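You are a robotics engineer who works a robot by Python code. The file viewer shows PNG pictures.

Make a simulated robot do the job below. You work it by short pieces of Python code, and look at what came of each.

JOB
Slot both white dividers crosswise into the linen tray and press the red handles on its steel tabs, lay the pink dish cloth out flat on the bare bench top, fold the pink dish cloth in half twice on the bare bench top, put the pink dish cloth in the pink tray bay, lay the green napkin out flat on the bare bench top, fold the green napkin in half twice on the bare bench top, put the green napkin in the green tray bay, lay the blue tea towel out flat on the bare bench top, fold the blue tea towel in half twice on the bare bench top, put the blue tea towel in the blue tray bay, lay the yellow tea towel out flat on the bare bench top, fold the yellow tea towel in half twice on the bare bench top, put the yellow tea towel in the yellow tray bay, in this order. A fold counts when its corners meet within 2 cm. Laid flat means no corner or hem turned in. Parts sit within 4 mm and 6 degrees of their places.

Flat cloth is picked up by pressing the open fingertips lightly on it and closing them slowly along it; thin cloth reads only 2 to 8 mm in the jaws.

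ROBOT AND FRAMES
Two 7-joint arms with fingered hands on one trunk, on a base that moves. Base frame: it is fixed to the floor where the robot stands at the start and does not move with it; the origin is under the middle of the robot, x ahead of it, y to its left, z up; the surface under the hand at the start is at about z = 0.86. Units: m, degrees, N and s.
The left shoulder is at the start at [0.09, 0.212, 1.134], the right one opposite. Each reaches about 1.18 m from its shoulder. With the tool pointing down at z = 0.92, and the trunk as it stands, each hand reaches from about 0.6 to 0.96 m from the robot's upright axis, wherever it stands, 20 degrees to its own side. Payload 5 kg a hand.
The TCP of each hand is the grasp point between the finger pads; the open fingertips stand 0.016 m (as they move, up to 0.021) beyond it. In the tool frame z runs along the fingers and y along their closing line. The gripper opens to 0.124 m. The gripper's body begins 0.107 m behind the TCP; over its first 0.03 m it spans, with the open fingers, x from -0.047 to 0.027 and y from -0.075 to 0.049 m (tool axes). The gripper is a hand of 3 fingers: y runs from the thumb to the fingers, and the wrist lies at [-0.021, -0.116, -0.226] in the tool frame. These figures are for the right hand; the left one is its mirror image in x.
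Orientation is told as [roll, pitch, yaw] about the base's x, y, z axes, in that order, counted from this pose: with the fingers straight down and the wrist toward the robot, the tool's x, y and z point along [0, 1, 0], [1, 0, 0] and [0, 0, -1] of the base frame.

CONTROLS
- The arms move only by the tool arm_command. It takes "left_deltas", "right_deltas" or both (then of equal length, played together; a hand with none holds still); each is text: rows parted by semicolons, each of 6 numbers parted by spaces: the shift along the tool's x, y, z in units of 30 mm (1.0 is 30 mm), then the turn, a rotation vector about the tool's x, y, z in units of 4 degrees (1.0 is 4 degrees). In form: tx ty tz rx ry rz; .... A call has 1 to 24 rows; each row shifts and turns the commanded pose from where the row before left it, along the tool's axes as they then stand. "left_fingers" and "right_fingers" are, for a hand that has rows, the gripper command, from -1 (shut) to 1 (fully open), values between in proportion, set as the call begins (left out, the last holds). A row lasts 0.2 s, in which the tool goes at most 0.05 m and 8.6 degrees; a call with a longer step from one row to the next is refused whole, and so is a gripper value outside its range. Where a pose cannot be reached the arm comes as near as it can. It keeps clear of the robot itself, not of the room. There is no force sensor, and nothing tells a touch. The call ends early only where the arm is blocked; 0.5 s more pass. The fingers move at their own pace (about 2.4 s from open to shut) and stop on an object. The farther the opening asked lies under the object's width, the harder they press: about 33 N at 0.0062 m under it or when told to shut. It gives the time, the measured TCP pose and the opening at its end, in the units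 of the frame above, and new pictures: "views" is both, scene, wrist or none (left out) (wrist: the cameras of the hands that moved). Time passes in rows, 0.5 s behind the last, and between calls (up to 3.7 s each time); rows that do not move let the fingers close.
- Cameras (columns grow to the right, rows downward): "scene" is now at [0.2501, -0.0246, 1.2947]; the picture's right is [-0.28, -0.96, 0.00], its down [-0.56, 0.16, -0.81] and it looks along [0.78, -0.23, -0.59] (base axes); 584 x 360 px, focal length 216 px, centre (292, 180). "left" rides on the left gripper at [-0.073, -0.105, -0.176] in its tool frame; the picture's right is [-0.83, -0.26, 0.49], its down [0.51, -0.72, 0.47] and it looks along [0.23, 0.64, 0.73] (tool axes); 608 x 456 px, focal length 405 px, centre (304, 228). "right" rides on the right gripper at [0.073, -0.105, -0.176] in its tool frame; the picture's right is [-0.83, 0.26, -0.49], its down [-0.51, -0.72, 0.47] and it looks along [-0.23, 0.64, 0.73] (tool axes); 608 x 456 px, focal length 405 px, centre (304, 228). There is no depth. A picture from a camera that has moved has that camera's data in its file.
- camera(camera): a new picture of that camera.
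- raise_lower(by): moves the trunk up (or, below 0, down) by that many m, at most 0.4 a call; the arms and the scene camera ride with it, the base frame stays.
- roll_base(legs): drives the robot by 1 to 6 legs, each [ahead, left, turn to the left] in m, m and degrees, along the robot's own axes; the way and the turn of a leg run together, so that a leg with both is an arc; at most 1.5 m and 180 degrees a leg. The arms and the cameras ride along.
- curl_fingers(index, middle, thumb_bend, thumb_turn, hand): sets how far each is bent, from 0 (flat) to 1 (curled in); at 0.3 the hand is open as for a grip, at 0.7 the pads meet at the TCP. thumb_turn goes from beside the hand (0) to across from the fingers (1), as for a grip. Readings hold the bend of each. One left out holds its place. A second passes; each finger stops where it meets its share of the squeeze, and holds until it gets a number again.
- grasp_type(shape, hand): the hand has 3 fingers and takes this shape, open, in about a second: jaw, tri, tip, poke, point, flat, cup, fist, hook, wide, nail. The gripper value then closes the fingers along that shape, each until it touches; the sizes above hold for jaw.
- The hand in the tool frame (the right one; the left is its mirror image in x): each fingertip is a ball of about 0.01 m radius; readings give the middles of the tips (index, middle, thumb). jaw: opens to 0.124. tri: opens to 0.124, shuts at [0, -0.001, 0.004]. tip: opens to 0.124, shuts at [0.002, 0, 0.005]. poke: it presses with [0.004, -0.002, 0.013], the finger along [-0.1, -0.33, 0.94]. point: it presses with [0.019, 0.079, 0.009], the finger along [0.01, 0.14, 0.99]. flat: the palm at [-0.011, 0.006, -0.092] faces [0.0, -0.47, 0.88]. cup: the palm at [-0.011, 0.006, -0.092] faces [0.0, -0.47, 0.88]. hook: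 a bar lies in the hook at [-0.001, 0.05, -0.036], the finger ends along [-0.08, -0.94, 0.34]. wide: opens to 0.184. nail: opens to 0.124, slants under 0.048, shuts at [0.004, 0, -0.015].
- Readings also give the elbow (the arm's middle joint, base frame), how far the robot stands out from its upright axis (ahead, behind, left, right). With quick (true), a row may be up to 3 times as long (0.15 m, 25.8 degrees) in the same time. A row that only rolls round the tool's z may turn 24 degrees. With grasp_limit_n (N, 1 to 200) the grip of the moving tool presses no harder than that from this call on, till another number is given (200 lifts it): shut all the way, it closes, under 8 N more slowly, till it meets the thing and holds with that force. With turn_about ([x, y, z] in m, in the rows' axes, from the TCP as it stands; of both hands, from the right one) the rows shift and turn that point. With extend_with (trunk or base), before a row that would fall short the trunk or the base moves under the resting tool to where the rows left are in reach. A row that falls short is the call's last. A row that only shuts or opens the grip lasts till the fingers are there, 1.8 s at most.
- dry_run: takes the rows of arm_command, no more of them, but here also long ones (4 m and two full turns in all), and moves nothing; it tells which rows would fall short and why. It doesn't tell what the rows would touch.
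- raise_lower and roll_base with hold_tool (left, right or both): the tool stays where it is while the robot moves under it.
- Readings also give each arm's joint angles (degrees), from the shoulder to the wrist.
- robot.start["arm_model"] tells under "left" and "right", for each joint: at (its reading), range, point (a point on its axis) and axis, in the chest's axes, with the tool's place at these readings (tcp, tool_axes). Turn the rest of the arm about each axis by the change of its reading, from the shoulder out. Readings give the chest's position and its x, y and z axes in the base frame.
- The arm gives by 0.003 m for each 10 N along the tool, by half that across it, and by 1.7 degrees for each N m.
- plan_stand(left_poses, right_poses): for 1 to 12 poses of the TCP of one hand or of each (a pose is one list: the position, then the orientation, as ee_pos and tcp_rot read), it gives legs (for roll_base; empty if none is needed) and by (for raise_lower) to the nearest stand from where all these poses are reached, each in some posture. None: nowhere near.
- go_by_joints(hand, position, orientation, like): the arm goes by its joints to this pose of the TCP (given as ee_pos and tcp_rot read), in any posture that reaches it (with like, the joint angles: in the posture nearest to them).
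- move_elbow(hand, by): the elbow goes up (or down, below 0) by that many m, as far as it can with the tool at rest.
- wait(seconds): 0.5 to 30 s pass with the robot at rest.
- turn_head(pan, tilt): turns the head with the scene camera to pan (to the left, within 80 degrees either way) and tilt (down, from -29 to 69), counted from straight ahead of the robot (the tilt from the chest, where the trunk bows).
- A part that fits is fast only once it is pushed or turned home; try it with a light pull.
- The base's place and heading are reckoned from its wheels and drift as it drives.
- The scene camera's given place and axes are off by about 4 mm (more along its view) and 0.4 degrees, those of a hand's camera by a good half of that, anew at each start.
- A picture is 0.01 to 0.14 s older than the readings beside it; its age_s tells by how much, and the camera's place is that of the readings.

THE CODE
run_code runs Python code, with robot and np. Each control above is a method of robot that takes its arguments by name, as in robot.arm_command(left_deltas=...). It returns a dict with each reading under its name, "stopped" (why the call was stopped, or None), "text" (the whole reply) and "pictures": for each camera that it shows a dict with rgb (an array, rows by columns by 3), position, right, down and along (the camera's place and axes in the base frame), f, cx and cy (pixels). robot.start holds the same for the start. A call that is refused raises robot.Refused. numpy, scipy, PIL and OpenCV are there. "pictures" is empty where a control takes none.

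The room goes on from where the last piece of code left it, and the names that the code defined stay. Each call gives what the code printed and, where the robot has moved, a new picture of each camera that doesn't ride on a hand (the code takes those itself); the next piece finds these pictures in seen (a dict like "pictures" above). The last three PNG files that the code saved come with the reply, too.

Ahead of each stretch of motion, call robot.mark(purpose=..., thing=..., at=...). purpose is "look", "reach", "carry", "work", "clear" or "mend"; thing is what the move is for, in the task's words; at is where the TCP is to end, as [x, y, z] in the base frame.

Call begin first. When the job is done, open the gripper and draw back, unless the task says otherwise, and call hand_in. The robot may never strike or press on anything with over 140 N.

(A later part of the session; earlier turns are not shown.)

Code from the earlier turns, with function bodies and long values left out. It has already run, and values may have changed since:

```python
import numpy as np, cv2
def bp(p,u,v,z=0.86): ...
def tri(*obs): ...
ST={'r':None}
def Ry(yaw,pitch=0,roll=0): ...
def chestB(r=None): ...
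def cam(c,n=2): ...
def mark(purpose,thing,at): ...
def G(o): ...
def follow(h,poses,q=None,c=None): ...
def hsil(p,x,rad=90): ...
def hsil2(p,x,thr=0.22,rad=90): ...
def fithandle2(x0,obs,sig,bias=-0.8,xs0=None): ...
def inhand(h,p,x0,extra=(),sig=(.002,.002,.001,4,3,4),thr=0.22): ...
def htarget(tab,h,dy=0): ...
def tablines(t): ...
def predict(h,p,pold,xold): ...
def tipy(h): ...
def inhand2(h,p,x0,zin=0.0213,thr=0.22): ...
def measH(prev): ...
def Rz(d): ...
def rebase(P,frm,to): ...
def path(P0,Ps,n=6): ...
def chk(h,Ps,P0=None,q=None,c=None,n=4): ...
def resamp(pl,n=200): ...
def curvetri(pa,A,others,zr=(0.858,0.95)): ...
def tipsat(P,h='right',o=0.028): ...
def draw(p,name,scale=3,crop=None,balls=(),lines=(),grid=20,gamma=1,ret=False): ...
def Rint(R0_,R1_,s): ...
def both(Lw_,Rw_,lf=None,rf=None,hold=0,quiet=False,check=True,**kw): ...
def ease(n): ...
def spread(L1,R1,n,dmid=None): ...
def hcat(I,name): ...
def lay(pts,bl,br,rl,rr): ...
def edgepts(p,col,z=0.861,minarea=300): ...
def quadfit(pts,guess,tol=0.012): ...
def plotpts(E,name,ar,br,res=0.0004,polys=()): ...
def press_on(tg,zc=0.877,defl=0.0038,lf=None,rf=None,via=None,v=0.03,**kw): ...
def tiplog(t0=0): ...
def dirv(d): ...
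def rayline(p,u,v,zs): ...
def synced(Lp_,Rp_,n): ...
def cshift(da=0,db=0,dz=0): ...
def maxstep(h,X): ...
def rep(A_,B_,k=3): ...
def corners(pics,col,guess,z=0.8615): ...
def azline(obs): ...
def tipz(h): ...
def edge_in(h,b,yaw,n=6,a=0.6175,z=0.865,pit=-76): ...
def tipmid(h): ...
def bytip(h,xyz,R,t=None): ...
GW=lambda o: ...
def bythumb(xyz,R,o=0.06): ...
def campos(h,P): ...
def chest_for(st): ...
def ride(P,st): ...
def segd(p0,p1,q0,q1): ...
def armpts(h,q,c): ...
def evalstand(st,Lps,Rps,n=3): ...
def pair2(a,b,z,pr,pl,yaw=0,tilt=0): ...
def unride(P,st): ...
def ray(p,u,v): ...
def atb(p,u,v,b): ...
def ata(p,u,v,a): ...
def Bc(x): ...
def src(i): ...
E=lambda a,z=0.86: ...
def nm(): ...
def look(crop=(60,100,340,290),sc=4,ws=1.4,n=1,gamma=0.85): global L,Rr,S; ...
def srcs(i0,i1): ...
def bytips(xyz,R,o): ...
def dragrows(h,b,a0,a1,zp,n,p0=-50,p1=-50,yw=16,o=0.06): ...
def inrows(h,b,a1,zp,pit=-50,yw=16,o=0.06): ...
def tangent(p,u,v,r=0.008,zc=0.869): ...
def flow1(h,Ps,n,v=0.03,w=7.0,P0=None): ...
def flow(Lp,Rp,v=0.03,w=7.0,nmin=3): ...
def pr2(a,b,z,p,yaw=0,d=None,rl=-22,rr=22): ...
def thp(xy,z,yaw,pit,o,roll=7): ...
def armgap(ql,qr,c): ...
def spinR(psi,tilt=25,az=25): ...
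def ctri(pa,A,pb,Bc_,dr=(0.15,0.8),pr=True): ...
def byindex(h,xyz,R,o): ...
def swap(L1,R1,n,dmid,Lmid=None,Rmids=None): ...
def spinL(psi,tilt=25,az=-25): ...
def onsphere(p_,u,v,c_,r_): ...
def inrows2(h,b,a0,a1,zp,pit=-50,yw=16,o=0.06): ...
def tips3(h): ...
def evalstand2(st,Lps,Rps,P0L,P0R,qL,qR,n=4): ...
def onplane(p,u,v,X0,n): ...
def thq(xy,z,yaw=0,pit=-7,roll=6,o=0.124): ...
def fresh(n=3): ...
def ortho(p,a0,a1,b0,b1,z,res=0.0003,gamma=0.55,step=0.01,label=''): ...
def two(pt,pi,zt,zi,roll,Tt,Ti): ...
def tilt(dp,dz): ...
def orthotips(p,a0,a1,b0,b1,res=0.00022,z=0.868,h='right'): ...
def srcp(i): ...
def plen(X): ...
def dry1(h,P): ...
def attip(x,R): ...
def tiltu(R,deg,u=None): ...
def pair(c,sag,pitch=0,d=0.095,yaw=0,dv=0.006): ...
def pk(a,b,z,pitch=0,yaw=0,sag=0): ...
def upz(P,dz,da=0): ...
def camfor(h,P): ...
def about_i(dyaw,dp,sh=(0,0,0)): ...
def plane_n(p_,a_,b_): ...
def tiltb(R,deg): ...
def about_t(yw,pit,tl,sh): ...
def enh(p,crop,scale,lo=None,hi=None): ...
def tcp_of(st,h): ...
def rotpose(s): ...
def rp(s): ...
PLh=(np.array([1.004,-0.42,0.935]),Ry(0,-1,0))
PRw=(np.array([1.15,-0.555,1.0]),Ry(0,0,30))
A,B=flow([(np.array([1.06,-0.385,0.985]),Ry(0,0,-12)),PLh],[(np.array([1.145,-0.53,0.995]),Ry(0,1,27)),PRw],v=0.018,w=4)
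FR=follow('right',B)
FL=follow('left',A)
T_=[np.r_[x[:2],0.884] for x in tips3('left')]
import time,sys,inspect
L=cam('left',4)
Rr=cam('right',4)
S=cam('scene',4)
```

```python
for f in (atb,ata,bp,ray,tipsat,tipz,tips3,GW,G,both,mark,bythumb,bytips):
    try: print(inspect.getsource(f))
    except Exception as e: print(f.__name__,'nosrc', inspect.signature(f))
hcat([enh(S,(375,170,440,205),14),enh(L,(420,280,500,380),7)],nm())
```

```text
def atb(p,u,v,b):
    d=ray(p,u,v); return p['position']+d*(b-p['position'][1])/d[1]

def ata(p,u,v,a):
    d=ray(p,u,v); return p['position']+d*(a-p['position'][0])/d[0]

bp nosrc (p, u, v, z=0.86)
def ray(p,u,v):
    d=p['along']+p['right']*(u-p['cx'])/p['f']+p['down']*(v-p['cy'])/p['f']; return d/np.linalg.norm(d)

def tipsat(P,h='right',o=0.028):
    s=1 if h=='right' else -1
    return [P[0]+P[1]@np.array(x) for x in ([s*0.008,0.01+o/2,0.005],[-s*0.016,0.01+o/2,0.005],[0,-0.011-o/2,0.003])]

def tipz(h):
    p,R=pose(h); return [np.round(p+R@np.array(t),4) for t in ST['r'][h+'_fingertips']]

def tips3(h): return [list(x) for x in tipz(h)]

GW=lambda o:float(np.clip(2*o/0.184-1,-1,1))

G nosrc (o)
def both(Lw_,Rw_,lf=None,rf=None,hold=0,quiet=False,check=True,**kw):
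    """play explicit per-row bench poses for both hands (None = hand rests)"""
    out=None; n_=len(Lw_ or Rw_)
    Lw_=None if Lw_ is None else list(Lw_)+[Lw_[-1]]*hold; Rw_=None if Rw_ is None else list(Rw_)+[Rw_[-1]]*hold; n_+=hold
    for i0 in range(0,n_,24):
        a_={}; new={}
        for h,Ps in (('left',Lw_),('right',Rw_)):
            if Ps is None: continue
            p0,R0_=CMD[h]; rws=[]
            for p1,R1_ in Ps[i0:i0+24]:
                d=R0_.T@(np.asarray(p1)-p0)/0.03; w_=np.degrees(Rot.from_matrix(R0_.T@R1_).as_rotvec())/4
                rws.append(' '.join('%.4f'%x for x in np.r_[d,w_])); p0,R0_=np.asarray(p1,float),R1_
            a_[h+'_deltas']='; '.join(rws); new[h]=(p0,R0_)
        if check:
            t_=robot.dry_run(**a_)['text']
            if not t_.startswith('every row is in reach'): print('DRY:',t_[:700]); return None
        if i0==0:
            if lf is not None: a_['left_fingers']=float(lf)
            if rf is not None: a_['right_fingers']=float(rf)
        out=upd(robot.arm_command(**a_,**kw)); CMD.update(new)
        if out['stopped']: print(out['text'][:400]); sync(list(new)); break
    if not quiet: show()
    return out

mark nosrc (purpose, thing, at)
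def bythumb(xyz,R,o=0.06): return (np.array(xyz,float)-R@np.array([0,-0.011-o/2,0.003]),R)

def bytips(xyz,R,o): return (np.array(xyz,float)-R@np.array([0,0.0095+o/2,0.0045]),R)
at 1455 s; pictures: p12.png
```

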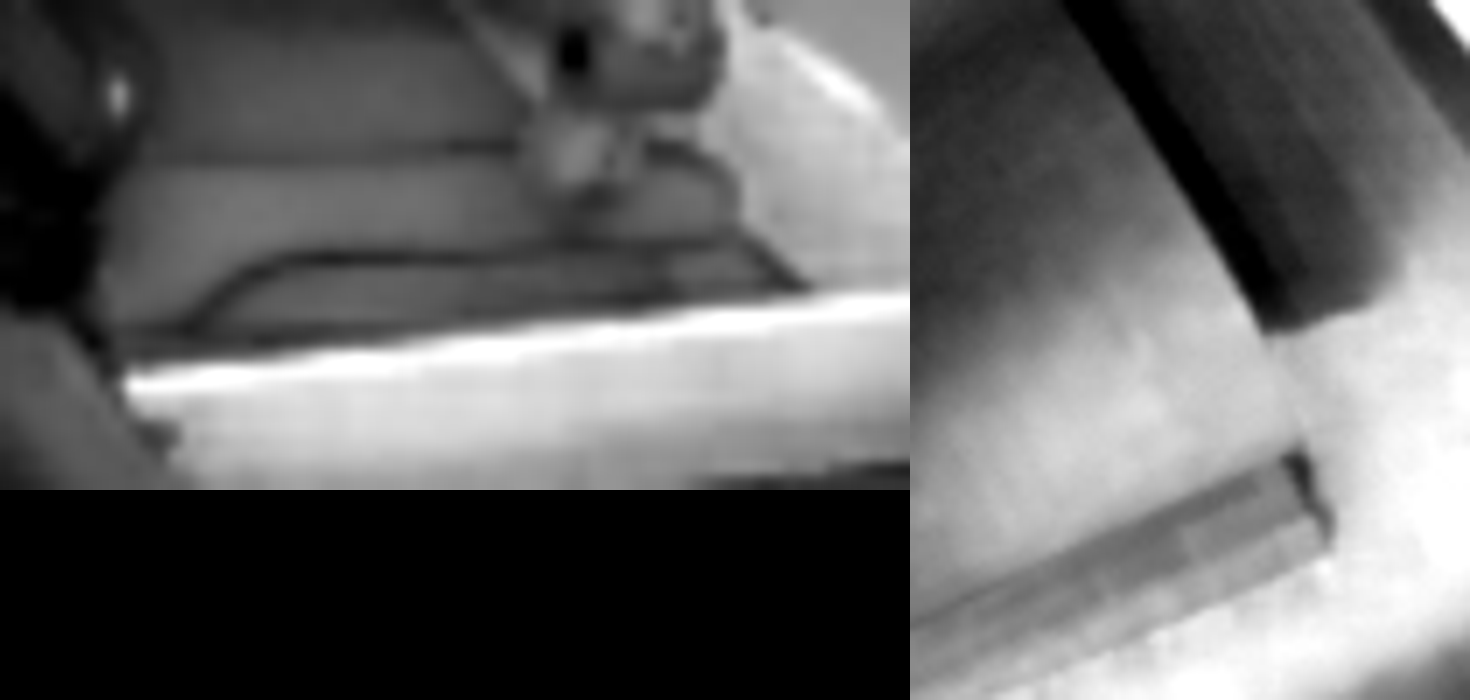

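```python
print(S['position'],L['position'])
for s,l in (((428,187.3),(476,344.5)),((428,187.3),(472,328)),((423,190.5),(480,357)),((424.5,180.6),(440,280)),((424.5,180.6),(460,310))):
    X,e=tri((S,*s),(L,*l)); print(s,l,np.round(X,4),np.round(e,1))
for b in (-0.485,-0.495):
    print(b,[np.round(atb(S,u,v,b),3).tolist() for u,v in ((420,180.4),(425,181),(427.5,184),(428,187.3),(423,188),(423,191))])
for z in (0.868,0.872,0.885):
    print(z,[np.round(bp(L,u,v,z),3).tolist() for u,v in ((480,357),(476,344.5),(472,328),(440,280),(357,408))])
print([np.round(bp(S,u,v,0.868),3).tolist() for u,v in ((384,194),(389,193.5),(400,193),(420,191))])
hcat([ortho(L,0.93,1.21,-0.53,-0.32,0.872,res=0.0004),ortho(S,0.93,1.21,-0.53,-0.32,0.872,res=0.0004)],nm())
```

```text
[ 0.495  -0.0166  1.3004] [ 0.9008 -0.4944  1.1088]
(428, 187.3) (476, 344.5) [ 0.9703 -0.4911  0.8857] [[-0.4 -0.2]
 [ 2.2  1.2]]
(428, 187.3) (472, 328) [ 0.9777 -0.495   0.8818] [[-1.1 -0.8]
 [ 6.9  3.8]]
(423, 190.5) (480, 357) [ 0.9726 -0.4868  0.8682] [[ 0.9  0.6]
 [-5.6 -2.9]]
(424.5, 180.6) (440, 280) [ 1.0032 -0.4946  0.8919] [[-1.5 -1.4]
 [10.   6.1]]
(424.5, 180.6) (460, 310) [ 0.9893 -0.4915  0.8949] [[ 0.5  0.4]
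 [-3.7 -2. ]]
-0.485 [[1.002, -0.485, 0.889], [0.983, -0.485, 0.9], [0.969, -0.485, 0.899], [0.963, -0.485, 0.891], [0.979, -0.485, 0.876], [0.974, -0.485, 0.868]]
-0.495 [[1.013, -0.495, 0.88], [0.993, -0.495, 0.892], [0.98, -0.495, 0.89], [0.973, -0.495, 0.883], [0.989, -0.495, 0.867], [0.984, -0.495, 0.858]]
0.868 [[0.97, -0.489, 0.868], [0.977, -0.49, 0.868], [0.986, -0.493, 0.868], [1.021, -0.491, 0.868], [0.973, -0.412, 0.868]]
0.872 [[0.969, -0.489, 0.872], [0.976, -0.49, 0.872], [0.985, -0.493, 0.872], [1.019, -0.491, 0.872], [0.972, -0.413, 0.872]]
0.885 [[0.965, -0.489, 0.885], [0.972, -0.49, 0.885], [0.98, -0.493, 0.885], [1.013, -0.492, 0.885], [0.968, -0.418, 0.885]]
[[0.975, -0.357, 0.868], [0.975, -0.373, 0.868], [0.973, -0.408, 0.868], [0.975, -0.475, 0.868]]
at 1455 s; pictures: p13.png
```

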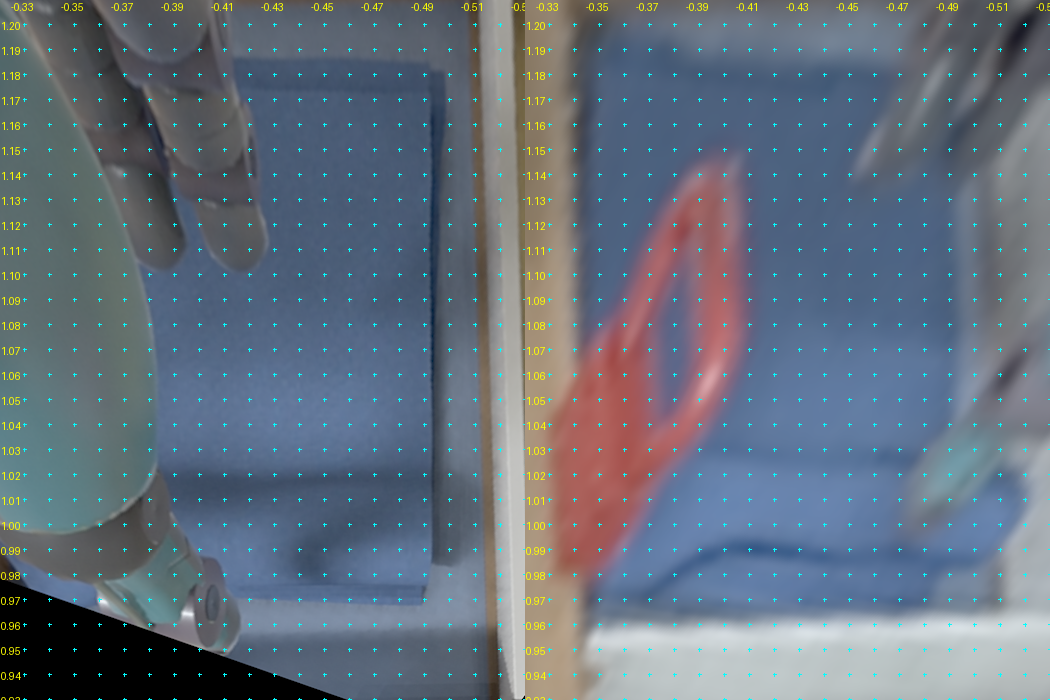

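```python
print(tips3('left'),ST['r']['left_fingertips'])
TL=np.array(ST['r']['left_fingertips'])
def bythumbL(xyz,R,T=None):
    T=TL if T is None else T
    return (np.array(xyz,float)-R@T[2],R)
R_=Ry(0,-3,0)
Ps=[bythumbL(x,R_) for x in ((0.950,-0.422,0.908),(0.952,-0.424,0.893),(0.958,-0.425,0.887),(0.966,-0.425,0.8855),(0.974,-0.425,0.885))]
for P in Ps: print([np.round(P[0]+P[1]@t,4).tolist() for t in TL])
Rr0=Rr; L0=L; S0=S
mark('mend','blue tea towel',Ps[-1][0])
both(Ps,None)
L=cam('left',3); Rr=cam('right',3); S=cam('scene',3)
hcat([enh(L,(300,220,520,440),3),enh(Rr,(20,260,260,456),4)],nm())
hcat([enh(S,(345,150,445,205),12)],nm())
```

```text
[[np.float64(1.064), np.float64(-0.4326), np.float64(0.9318)], [np.float64(1.0634), np.float64(-0.4074), np.float64(0.9316)], [np.float64(0.9488), np.float64(-0.4232), np.float64(0.931)]] [[-0.0089, 0.0573, 0.005], [0.0163, 0.0567, 0.0051], [0.0005, -0.0579, 0.0044]]
[[1.0651, -0.4314, 0.9134], [1.0645, -0.4062, 0.9133], [0.95, -0.422, 0.908]]
[[1.0671, -0.4334, 0.8984], [1.0665, -0.4082, 0.8983], [0.952, -0.424, 0.893]]
[[1.0731, -0.4344, 0.8924], [1.0725, -0.4092, 0.8923], [0.958, -0.425, 0.887]]
[[1.0811, -0.4344, 0.8909], [1.0805, -0.4092, 0.8908], [0.966, -0.425, 0.8855]]
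[[1.0891, -0.4344, 0.8904], [1.0885, -0.4092, 0.8903], [0.974, -0.425, 0.885]]
t 1456.9 stopped: None base [  0.2457   0.0254 -11.3   ] chest z 1.1457
  left [ 1.0328 -0.4289  0.8937] [ 0.  -2.8 -0.2] open 0.0968 elb [0.81 0.03 1.13] q [124  -7 -93  64  51 -84  86] err [ 1.2 -3.4  1.3]
  right [ 1.1498 -0.5571  0.999 ] [29.6 -0.2  0. ] open 0.0469 elb [ 0.62 -0.55  1.1 ] q [116  39 -58  41  99 -71  -6] err [-0.2 -2.1 -1. ]
at 1457 s; pictures: scene, p14.png, p15.png
```

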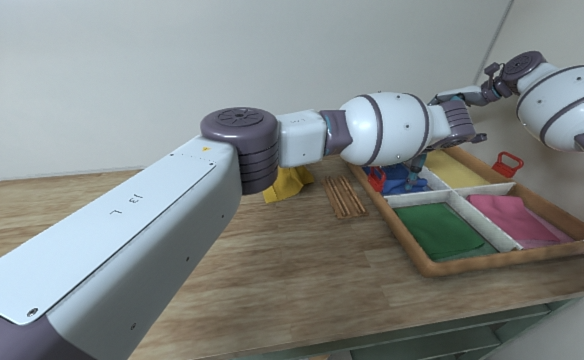

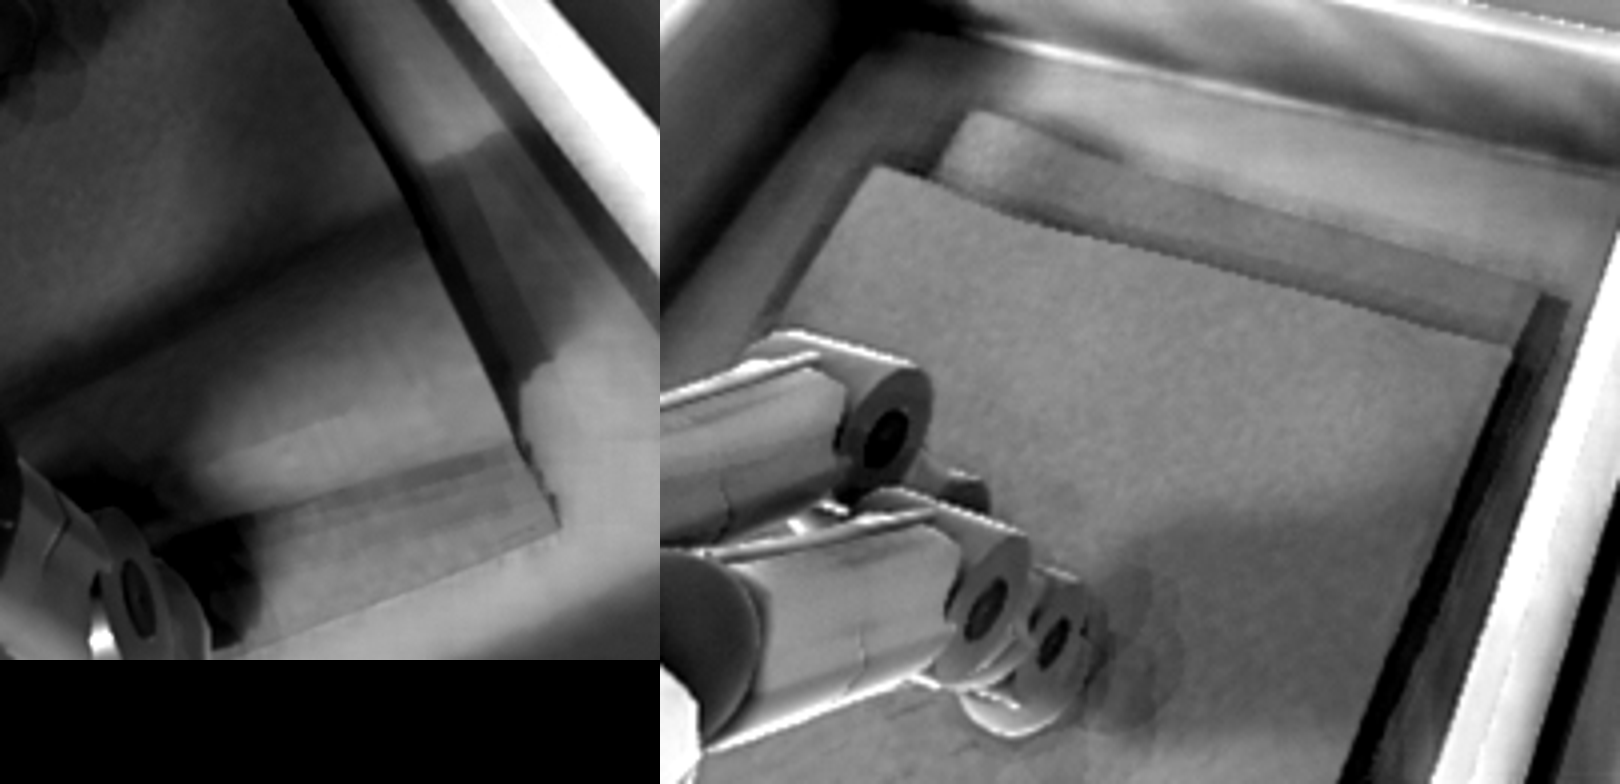

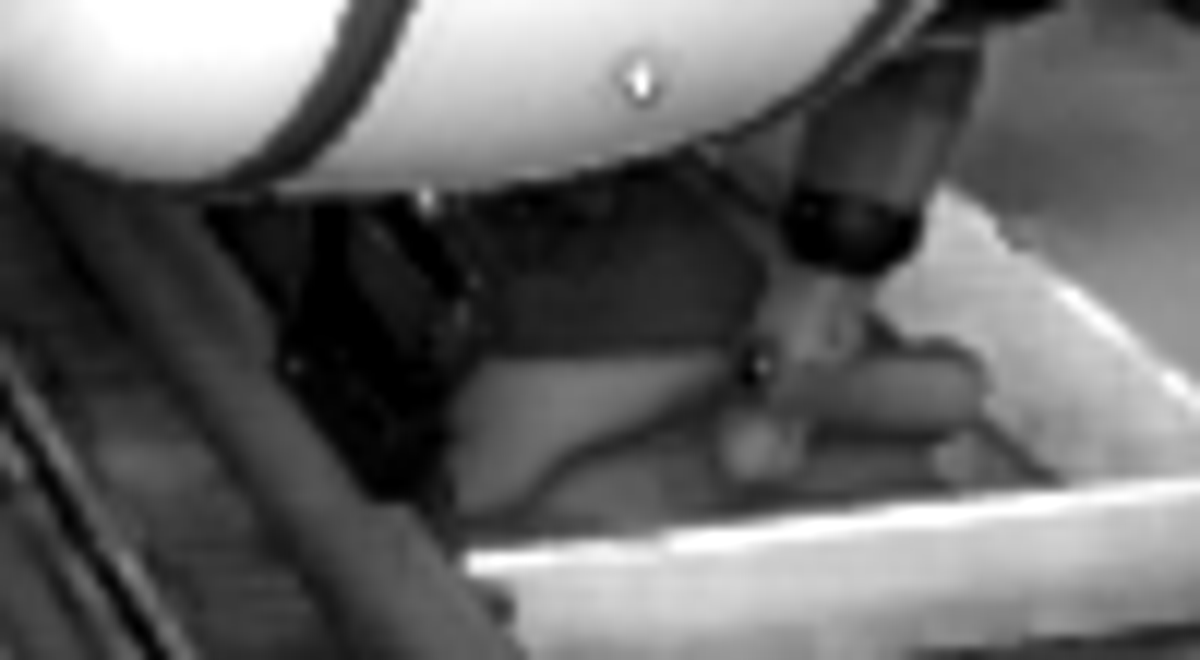

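```python
print(np.round(tips3('left'),4))
print([np.round(bp(L,300+u/3,220+v/3,0.870),3).tolist() for u,v in ((557,528),(250,648),(513,447),(250,520),(410,205))])
draw(L,nm(),scale=4,crop=(260,200,560,456),grid=20,gamma=0.7)
draw(S,nm(),scale=12,crop=(355,155,445,205),grid=10,gamma=0.7)
```

```text
[[ 1.0902 -0.438   0.8915]
 [ 1.0897 -0.4128  0.8914]
 [ 0.9752 -0.4282  0.8865]]
[[0.97, -0.486, 0.87], [0.972, -0.439, 0.87], [0.982, -0.486, 0.87], [0.989, -0.446, 0.87], [1.023, -0.491, 0.87]]
at 1457 s; pictures: p16.png, p17.png
```

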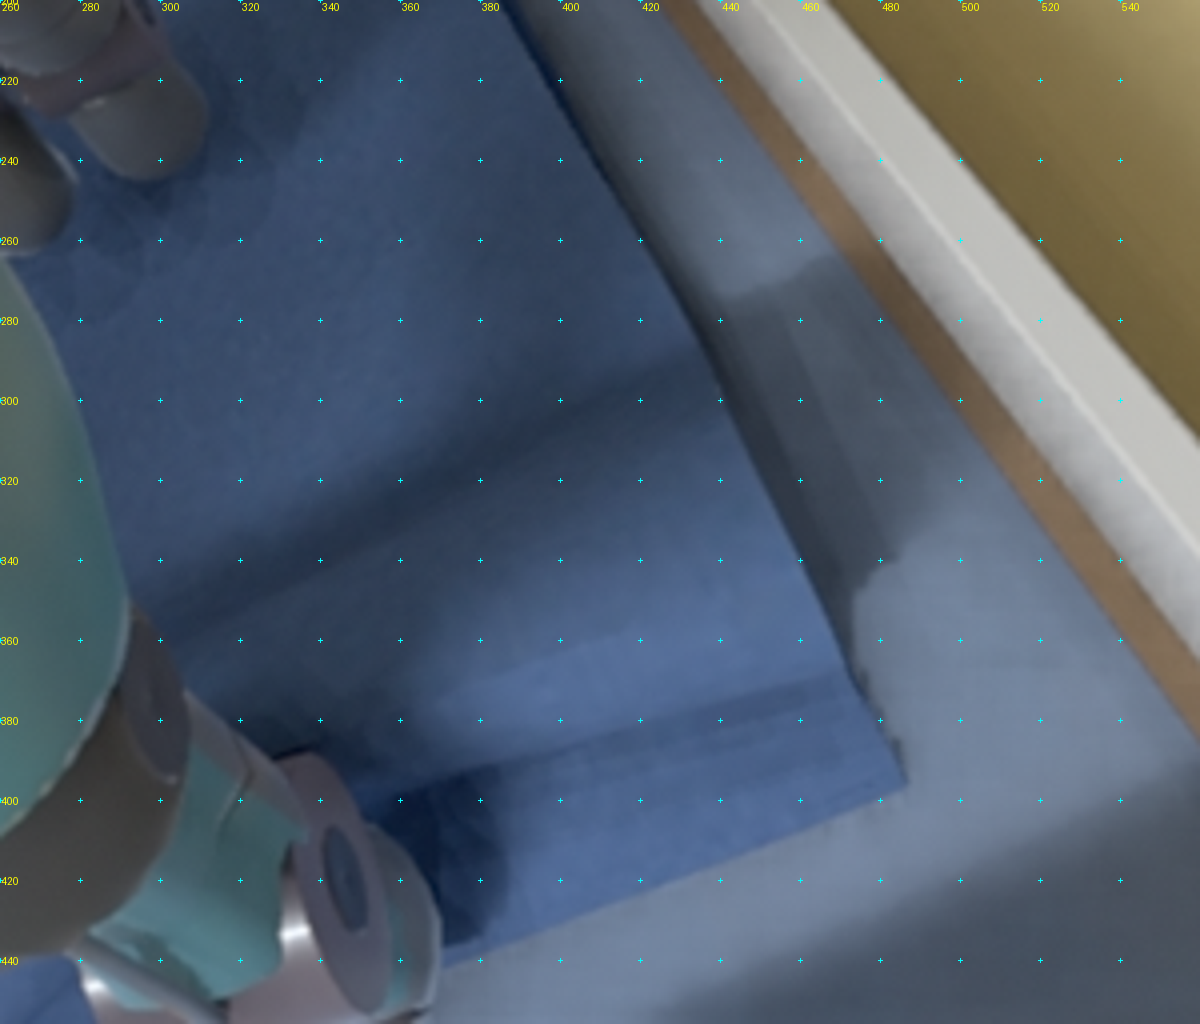

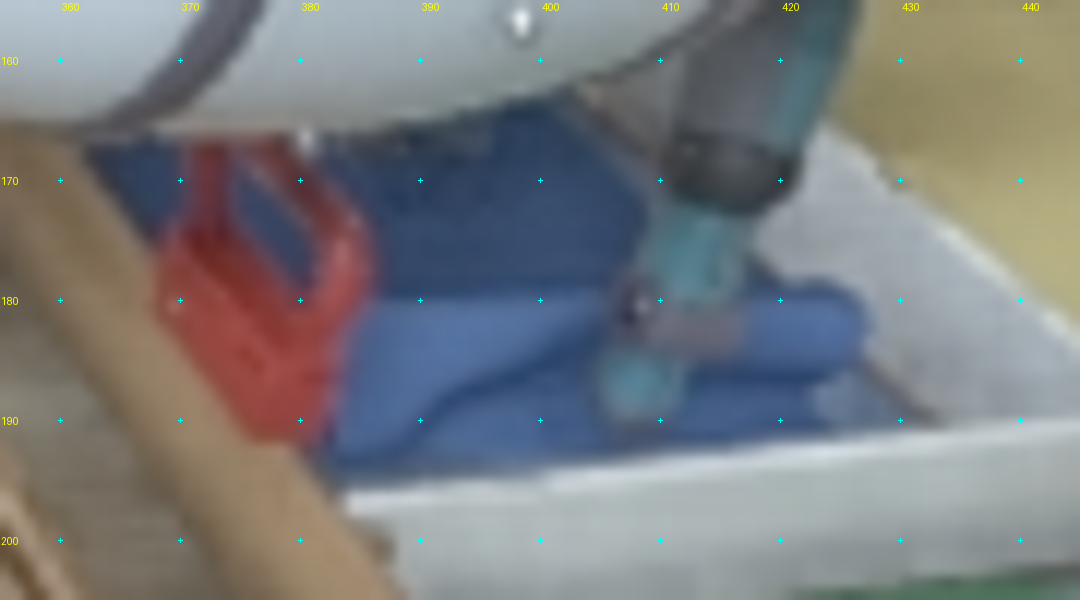

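```python
R_=Ry(0,-2.5,0)
P1=bythumbL((0.978,-0.423,0.879),R_); P2=bythumbL((0.979,-0.423,0.8735),R_)
print([np.round(P2[0]+P2[1]@t,4).tolist() for t in TL])
mark('mend','blue tea towel',P2[0])
both([P1,P2],None,quiet=True)
print(np.round(tips3('left'),4))
P3=(P2[0]+[0.002,0,-0.002],R_)
both([P3,P3],None,lf=GW(0.113))
print(np.round(tips3('left'),4),ST['r']['left_fingertips'])
L=cam('left',3); Rr=cam('right',3); S=cam('scene',3)
hcat([enh(L,(300,220,520,456),3),enh(Rr,(20,260,260,456),4)],nm())
draw(S,nm(),scale=10,crop=(355,155,445,205),grid=10,gamma=0.7)
```

```text
[[1.0941, -0.4324, 0.8779], [1.0935, -0.4072, 0.8778], [0.979, -0.423, 0.8735]]
[[ 1.0941 -0.4333  0.8784]
 [ 1.0935 -0.4081  0.8783]
 [ 0.9782 -0.4248  0.8753]]
t 1458.8 stopped: None base [  0.2457   0.0254 -11.3   ] chest z 1.1457
  left [ 1.0412 -0.4233  0.8823] [ 0.1 -1.7 -0. ] open 0.1145 elb [0.82 0.03 1.12] q [123  -7 -92  63  52 -83  85] err [2.6 0.2 3.9]
  right [ 1.149  -0.5561  0.9985] [29.5 -0.2  0. ] open 0.0469 elb [ 0.62 -0.55  1.1 ] q [116  39 -58  41  99 -71  -6] err [-1.  -1.1 -1.5]
[[ 1.1062 -0.4322  0.8786]
 [ 1.1099 -0.4086  0.88  ]
 [ 0.9712 -0.4227  0.8774]] [[-0.0089, 0.0648, 0.0056], [0.0147, 0.0686, 0.0044], [0.0006, -0.0702, 0.0028]]
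at 1459 s; pictures: scene, p18.png, p19.png
```

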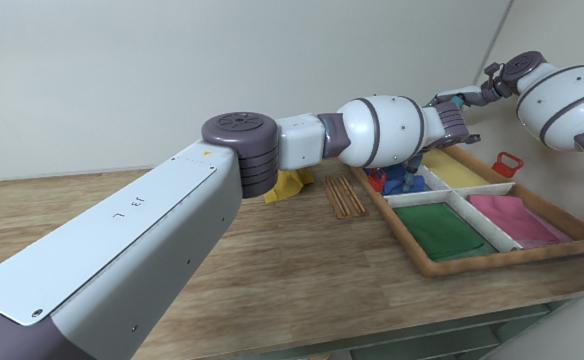

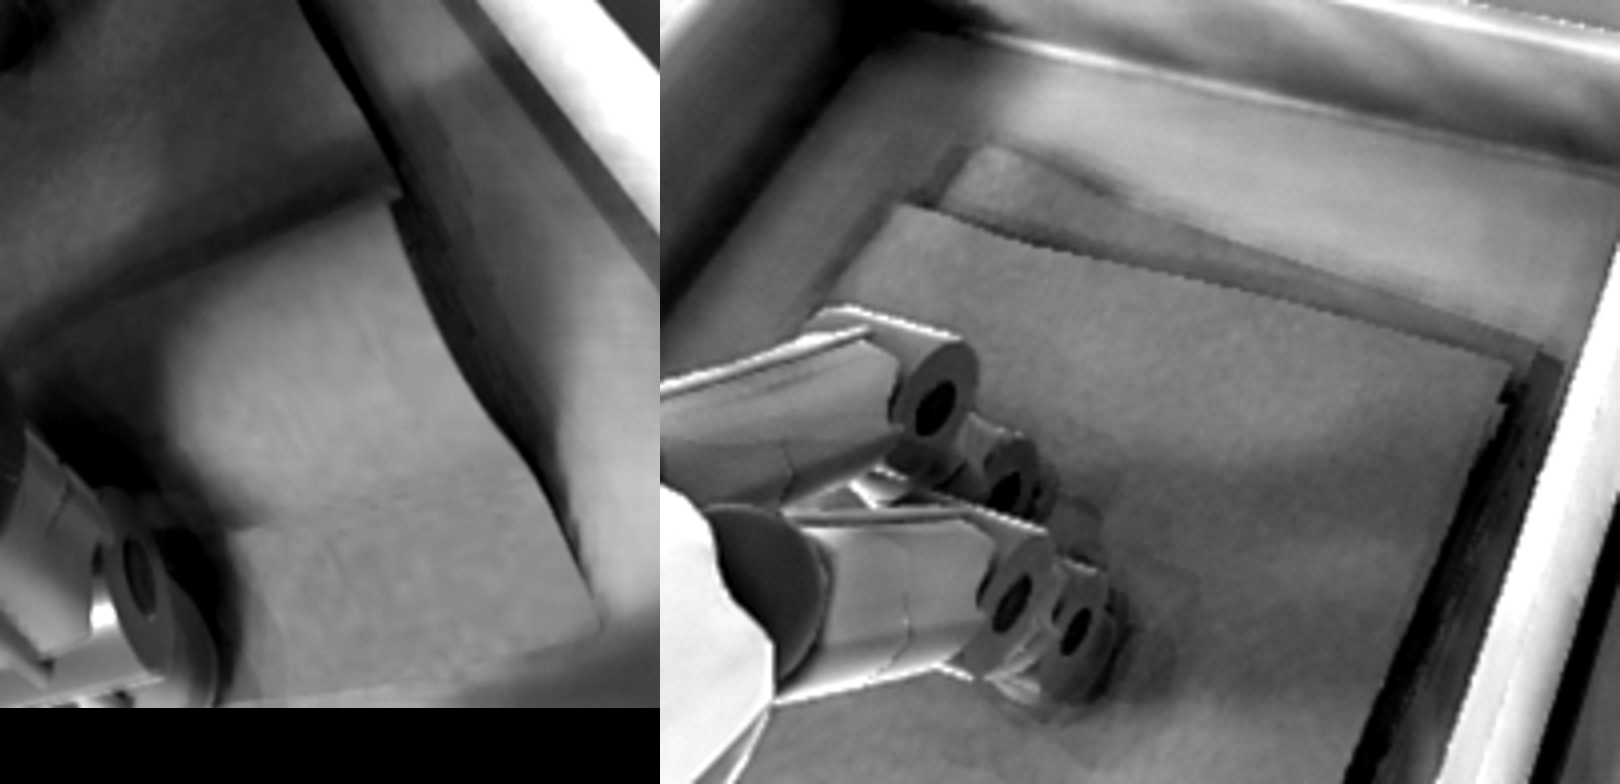

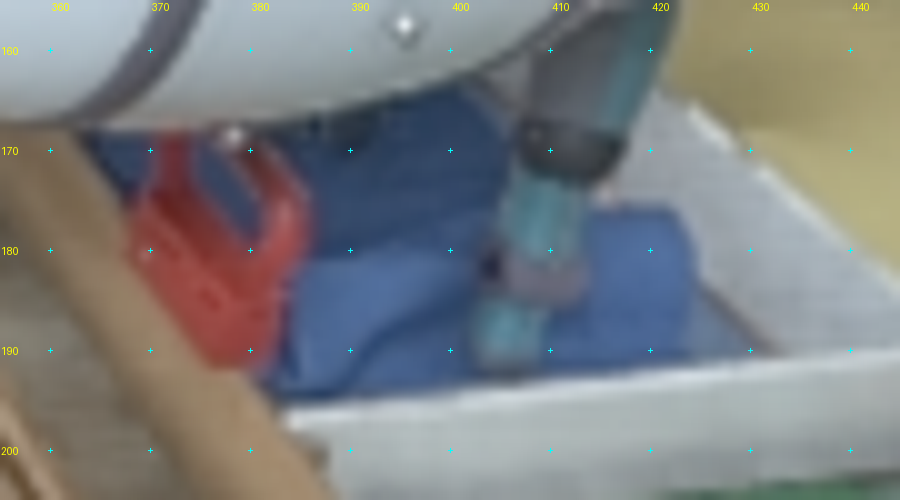

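```python
Rr=cam('right',6)
hcat([enh(Rr,(200,325,260,385),14),enh(Rr,(60,280,130,340),12)],nm())
for nme,(u,v),z in (('top',(1510,365),0.876),('l3',(1540,345),0.871),('l4',(1562,357),0.868),('notch',(1505,402),0.873),('Ktop',(897,203),0.878),('Kbot',(985,145),0.872)):
    print(nme,np.round(bp(Rr,20+(u-660)/4,260+v/4,z),4))
draw(L,nm(),scale=2,grid=40,gamma=0.7)
```

```text
top [ 1.1668 -0.4915  0.876 ]
l3 [ 1.1745 -0.4944  0.871 ]
l4 [ 1.1745 -0.4989  0.868 ]
notch [ 1.1604 -0.4926  0.873 ]
Ktop [ 1.1648 -0.3524  0.878 ]
Kbot [ 1.1852 -0.3577  0.872 ]
at 1459 s; pictures: p20.png, p21.png
```

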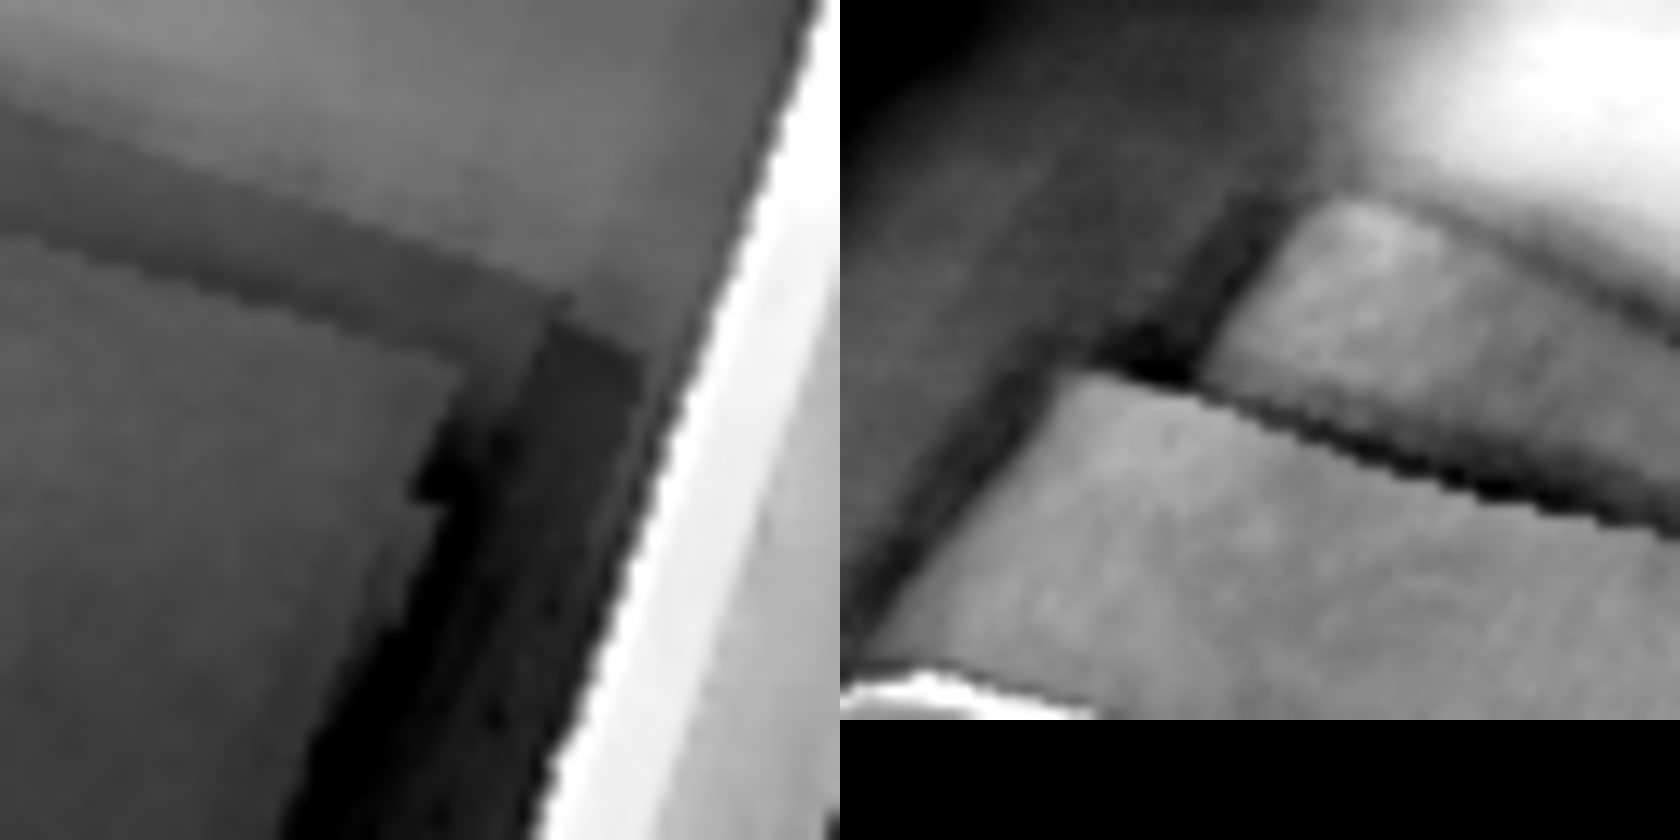

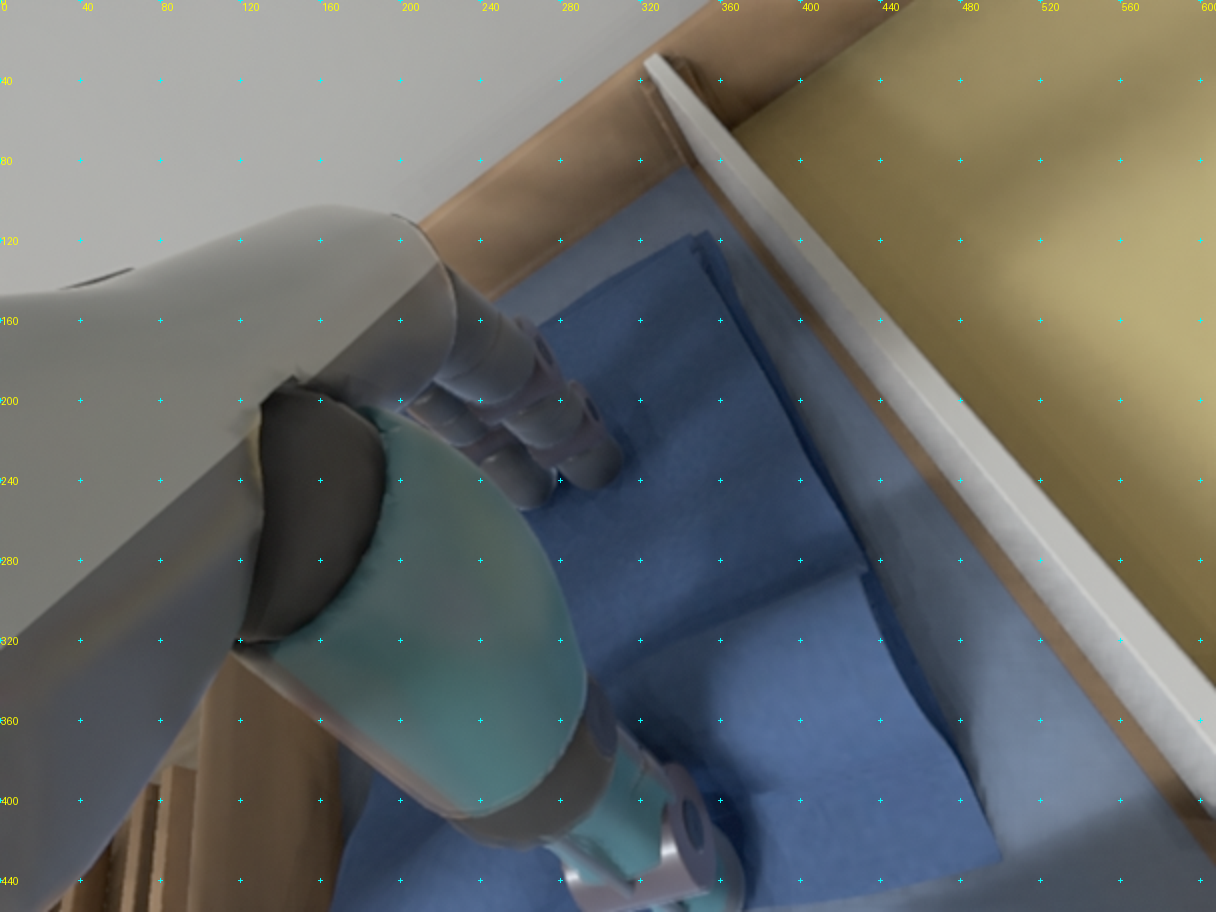

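```python
TL=np.array([[-0.0089,0.0662,0.0045],[0.016,0.066,0.0045],[0.0006,-0.0675,0.003]])
Pa=bythumbL((0.971,-0.422,0.889),Ry(2,-2.5,0)); Pb=bythumbL((0.971,-0.419,0.895),Ry(9,-2,0)); Pc=bythumbL((0.972,-0.416,0.887),Ry(13,-1.5,0))
R_=Ry(13,-0.9,0); Pd=bythumbL((0.973,-0.416,0.878),R_); Pe=bythumbL((0.973,-0.416,0.873),R_)
print([np.round(Pe[0]+Pe[1]@t,4).tolist() for t in TL])
mark('mend','blue tea towel',Pe[0])
both([Pa,Pb,Pc,Pd,Pe],None)
print(np.round(tips3('left'),4),ST['r']['left_fingertips'])
L=cam('left',3); Rr=cam('right',4); S=cam('scene',3)
hcat([enh(L,(280,200,540,456),3),enh(Rr,(20,260,260,456),4)],nm())
```

```text
[[1.1054, -0.3952, 0.8736], [1.0996, -0.371, 0.8736], [0.973, -0.416, 0.873]]
t 1460.8 stopped: None base [  0.2457   0.0254 -11.3   ] chest z 1.1434
  left [ 1.0407 -0.4034  0.8817] [-0.4 -1.4 13. ] open 0.1159 elb [0.81 0.02 1.12] q [123  -8 -92  62  52 -90  95] err [ 1.8 -2.   4.6]
  right [ 1.1488 -0.5559  0.9987] [29.5 -0.3  0. ] open 0.0469 elb [ 0.62 -0.55  1.1 ] q [116  39 -58  41  99 -71  -6] err [-1.2 -0.9 -1.3]
[[ 1.1052 -0.3974  0.8773]
 [ 1.1023 -0.374   0.8781]
 [ 0.9742 -0.4188  0.8756]] [[-0.0086, 0.0641, 0.006], [0.0148, 0.0666, 0.0051], [0.0, -0.0683, 0.0044]]
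at 1461 s; pictures: scene, p22.png
```

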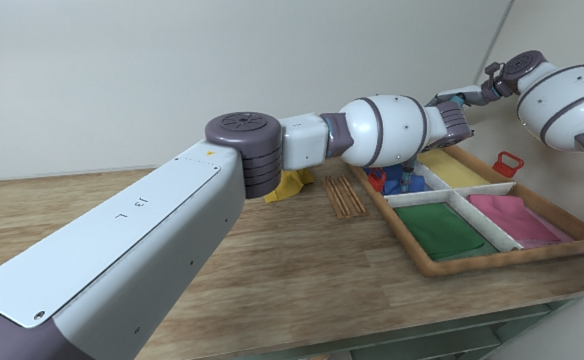

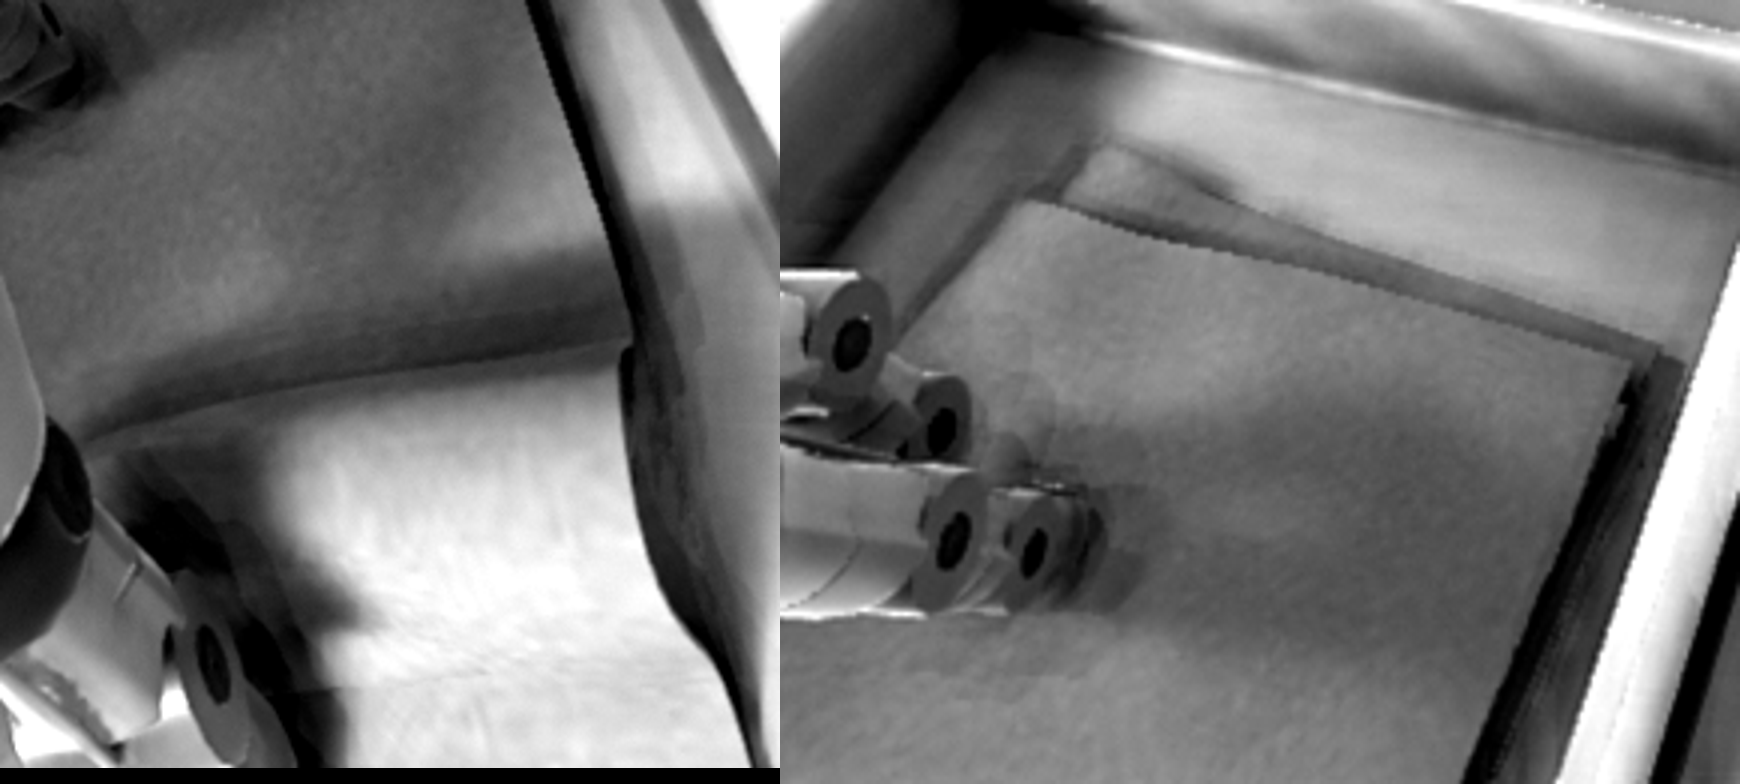

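```python
TL2=TL.copy(); TL2[:2,1]+=0.0075; TL2[2,1]-=0.0075; TL2[:,2]-=0.002
R_=Ry(11.5,-0.9,0); Pf=bythumbL((0.974,-0.416,0.873),R_,TL2)
both([Pf,Pf],None,lf=GW(0.127))
print(np.round(tips3('left'),4),ST['r']['left_fingertips'])
L=cam('left',3); Rr=cam('right',4); S=cam('scene',3)
hcat([enh(L,(280,200,540,456),3),enh(Rr,(20,260,260,456),4)],nm())
draw(S,nm(),scale=10,crop=(355,155,445,205),grid=10,gamma=0.7)
```

```text
t 1461.7 stopped: None base [  0.2457   0.0254 -11.3   ] chest z 1.1433
  left [ 1.0468 -0.4042  0.88  ] [-0.1 -1.5 11.2] open 0.1219 elb [0.81 0.02 1.12] q [123  -8 -92  61  52 -89  93] err [-0.8 -2.6  4.8]
  right [ 1.1484 -0.5562  0.9989] [29.5 -0.3  0. ] open 0.0469 elb [ 0.62 -0.55  1.1 ] q [116  39 -58  41  99 -71  -6] err [-1.6 -1.2 -1.1]
[[ 1.1211 -0.3982  0.8792]
 [ 1.1187 -0.3741  0.8793]
 [ 0.9721 -0.4195  0.878 ]] [[-0.0085, 0.074, 0.0028], [0.0156, 0.0763, 0.0027], [-0.0004, -0.0763, 0.0]]
at 1462 s; pictures: scene, p23.png, p24.png
```

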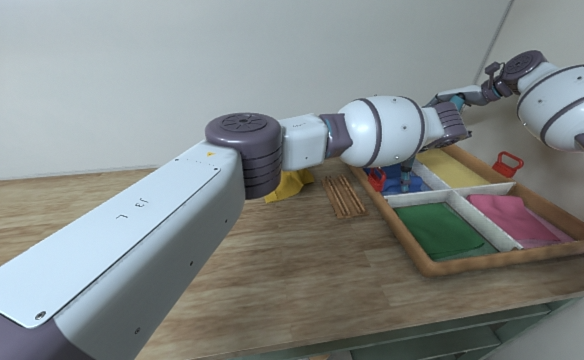

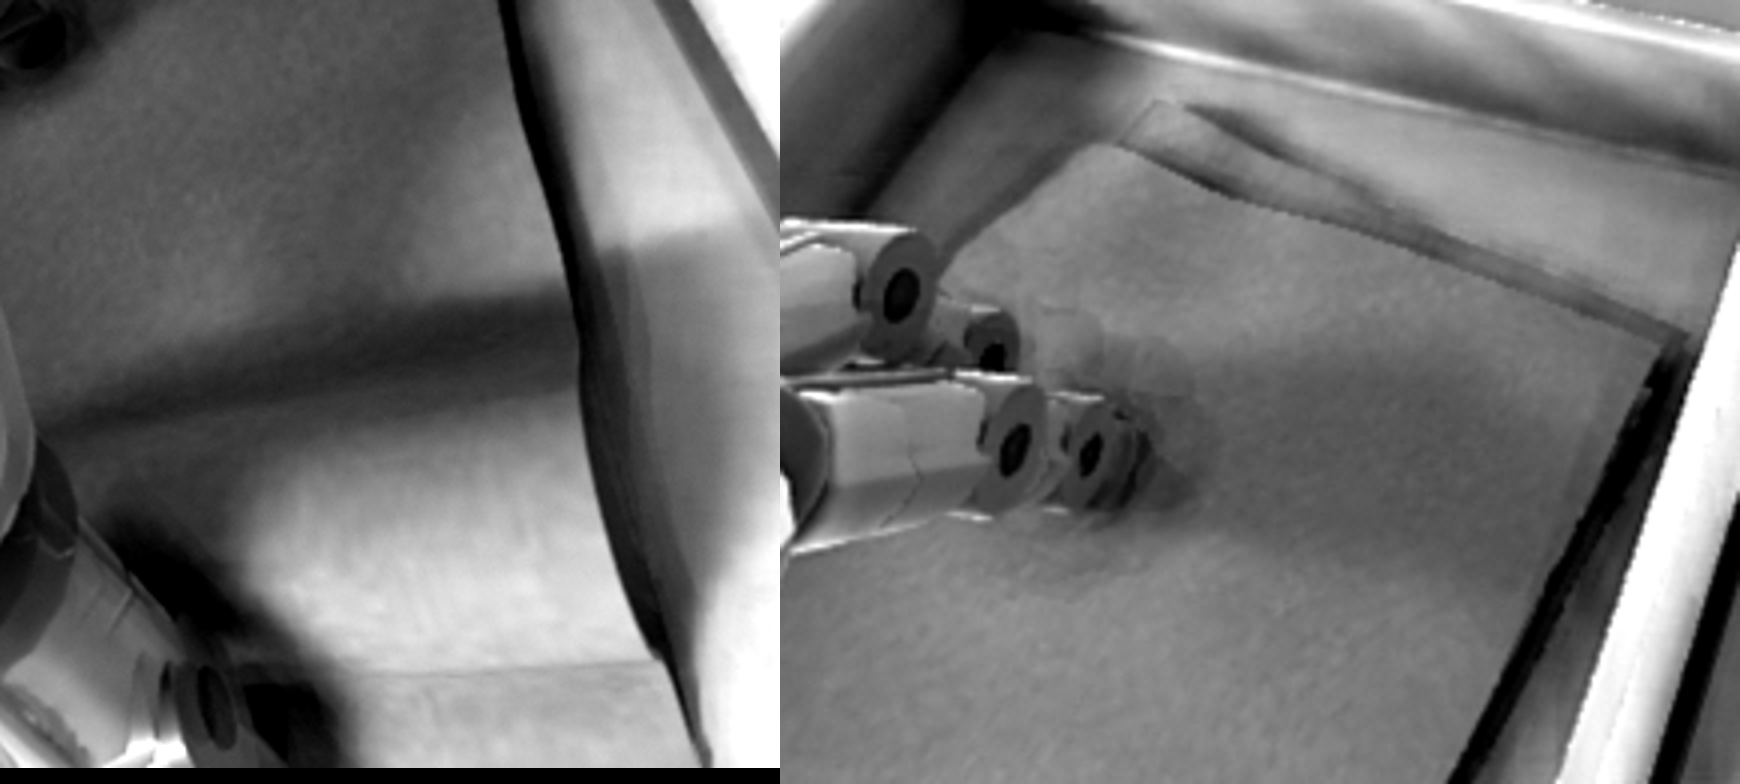

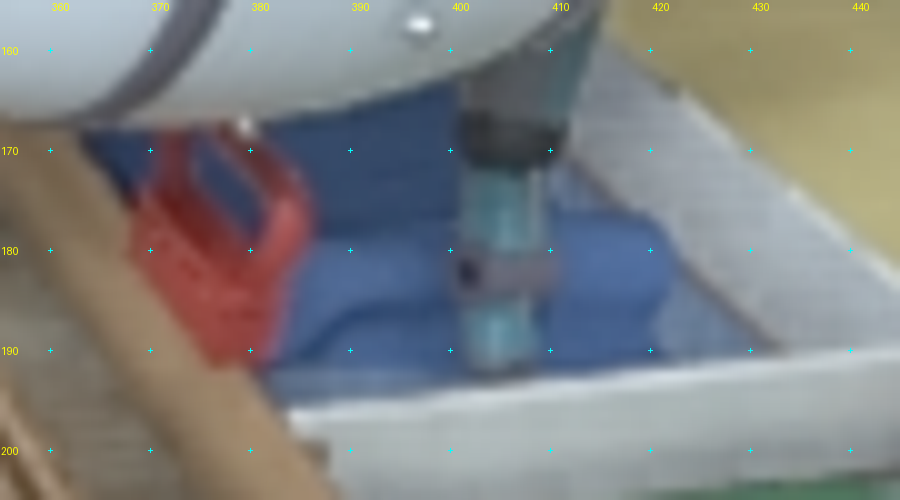

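```python
Rr=cam('right',6)
hcat([enh(Rr,(205,320,265,380),14),enh(Rr,(75,270,145,330),12)],nm())
for nme,(u,v),z in (('top',(1662,345),0.876),('l3',(1687,331),0.871),('notch',(1650,390),0.873),('Ktop',(1100,143),0.880),('Kbot',(1160,100),0.876)):
    print(nme,np.round(bp(Rr,20+(u-780)/4,260+v/4,z),4))
draw(L,nm(),scale=2,grid=40,gamma=0.7)
```

```text
top [ 1.1726 -0.4961  0.876 ]
l3 [ 1.179  -0.4987  0.871 ]
notch [ 1.1642 -0.4965  0.873 ]
Ktop [ 1.1818 -0.362   0.88  ]
Kbot [ 1.1972 -0.3655  0.876 ]
at 1462 s; pictures: p25.png, p26.png
```

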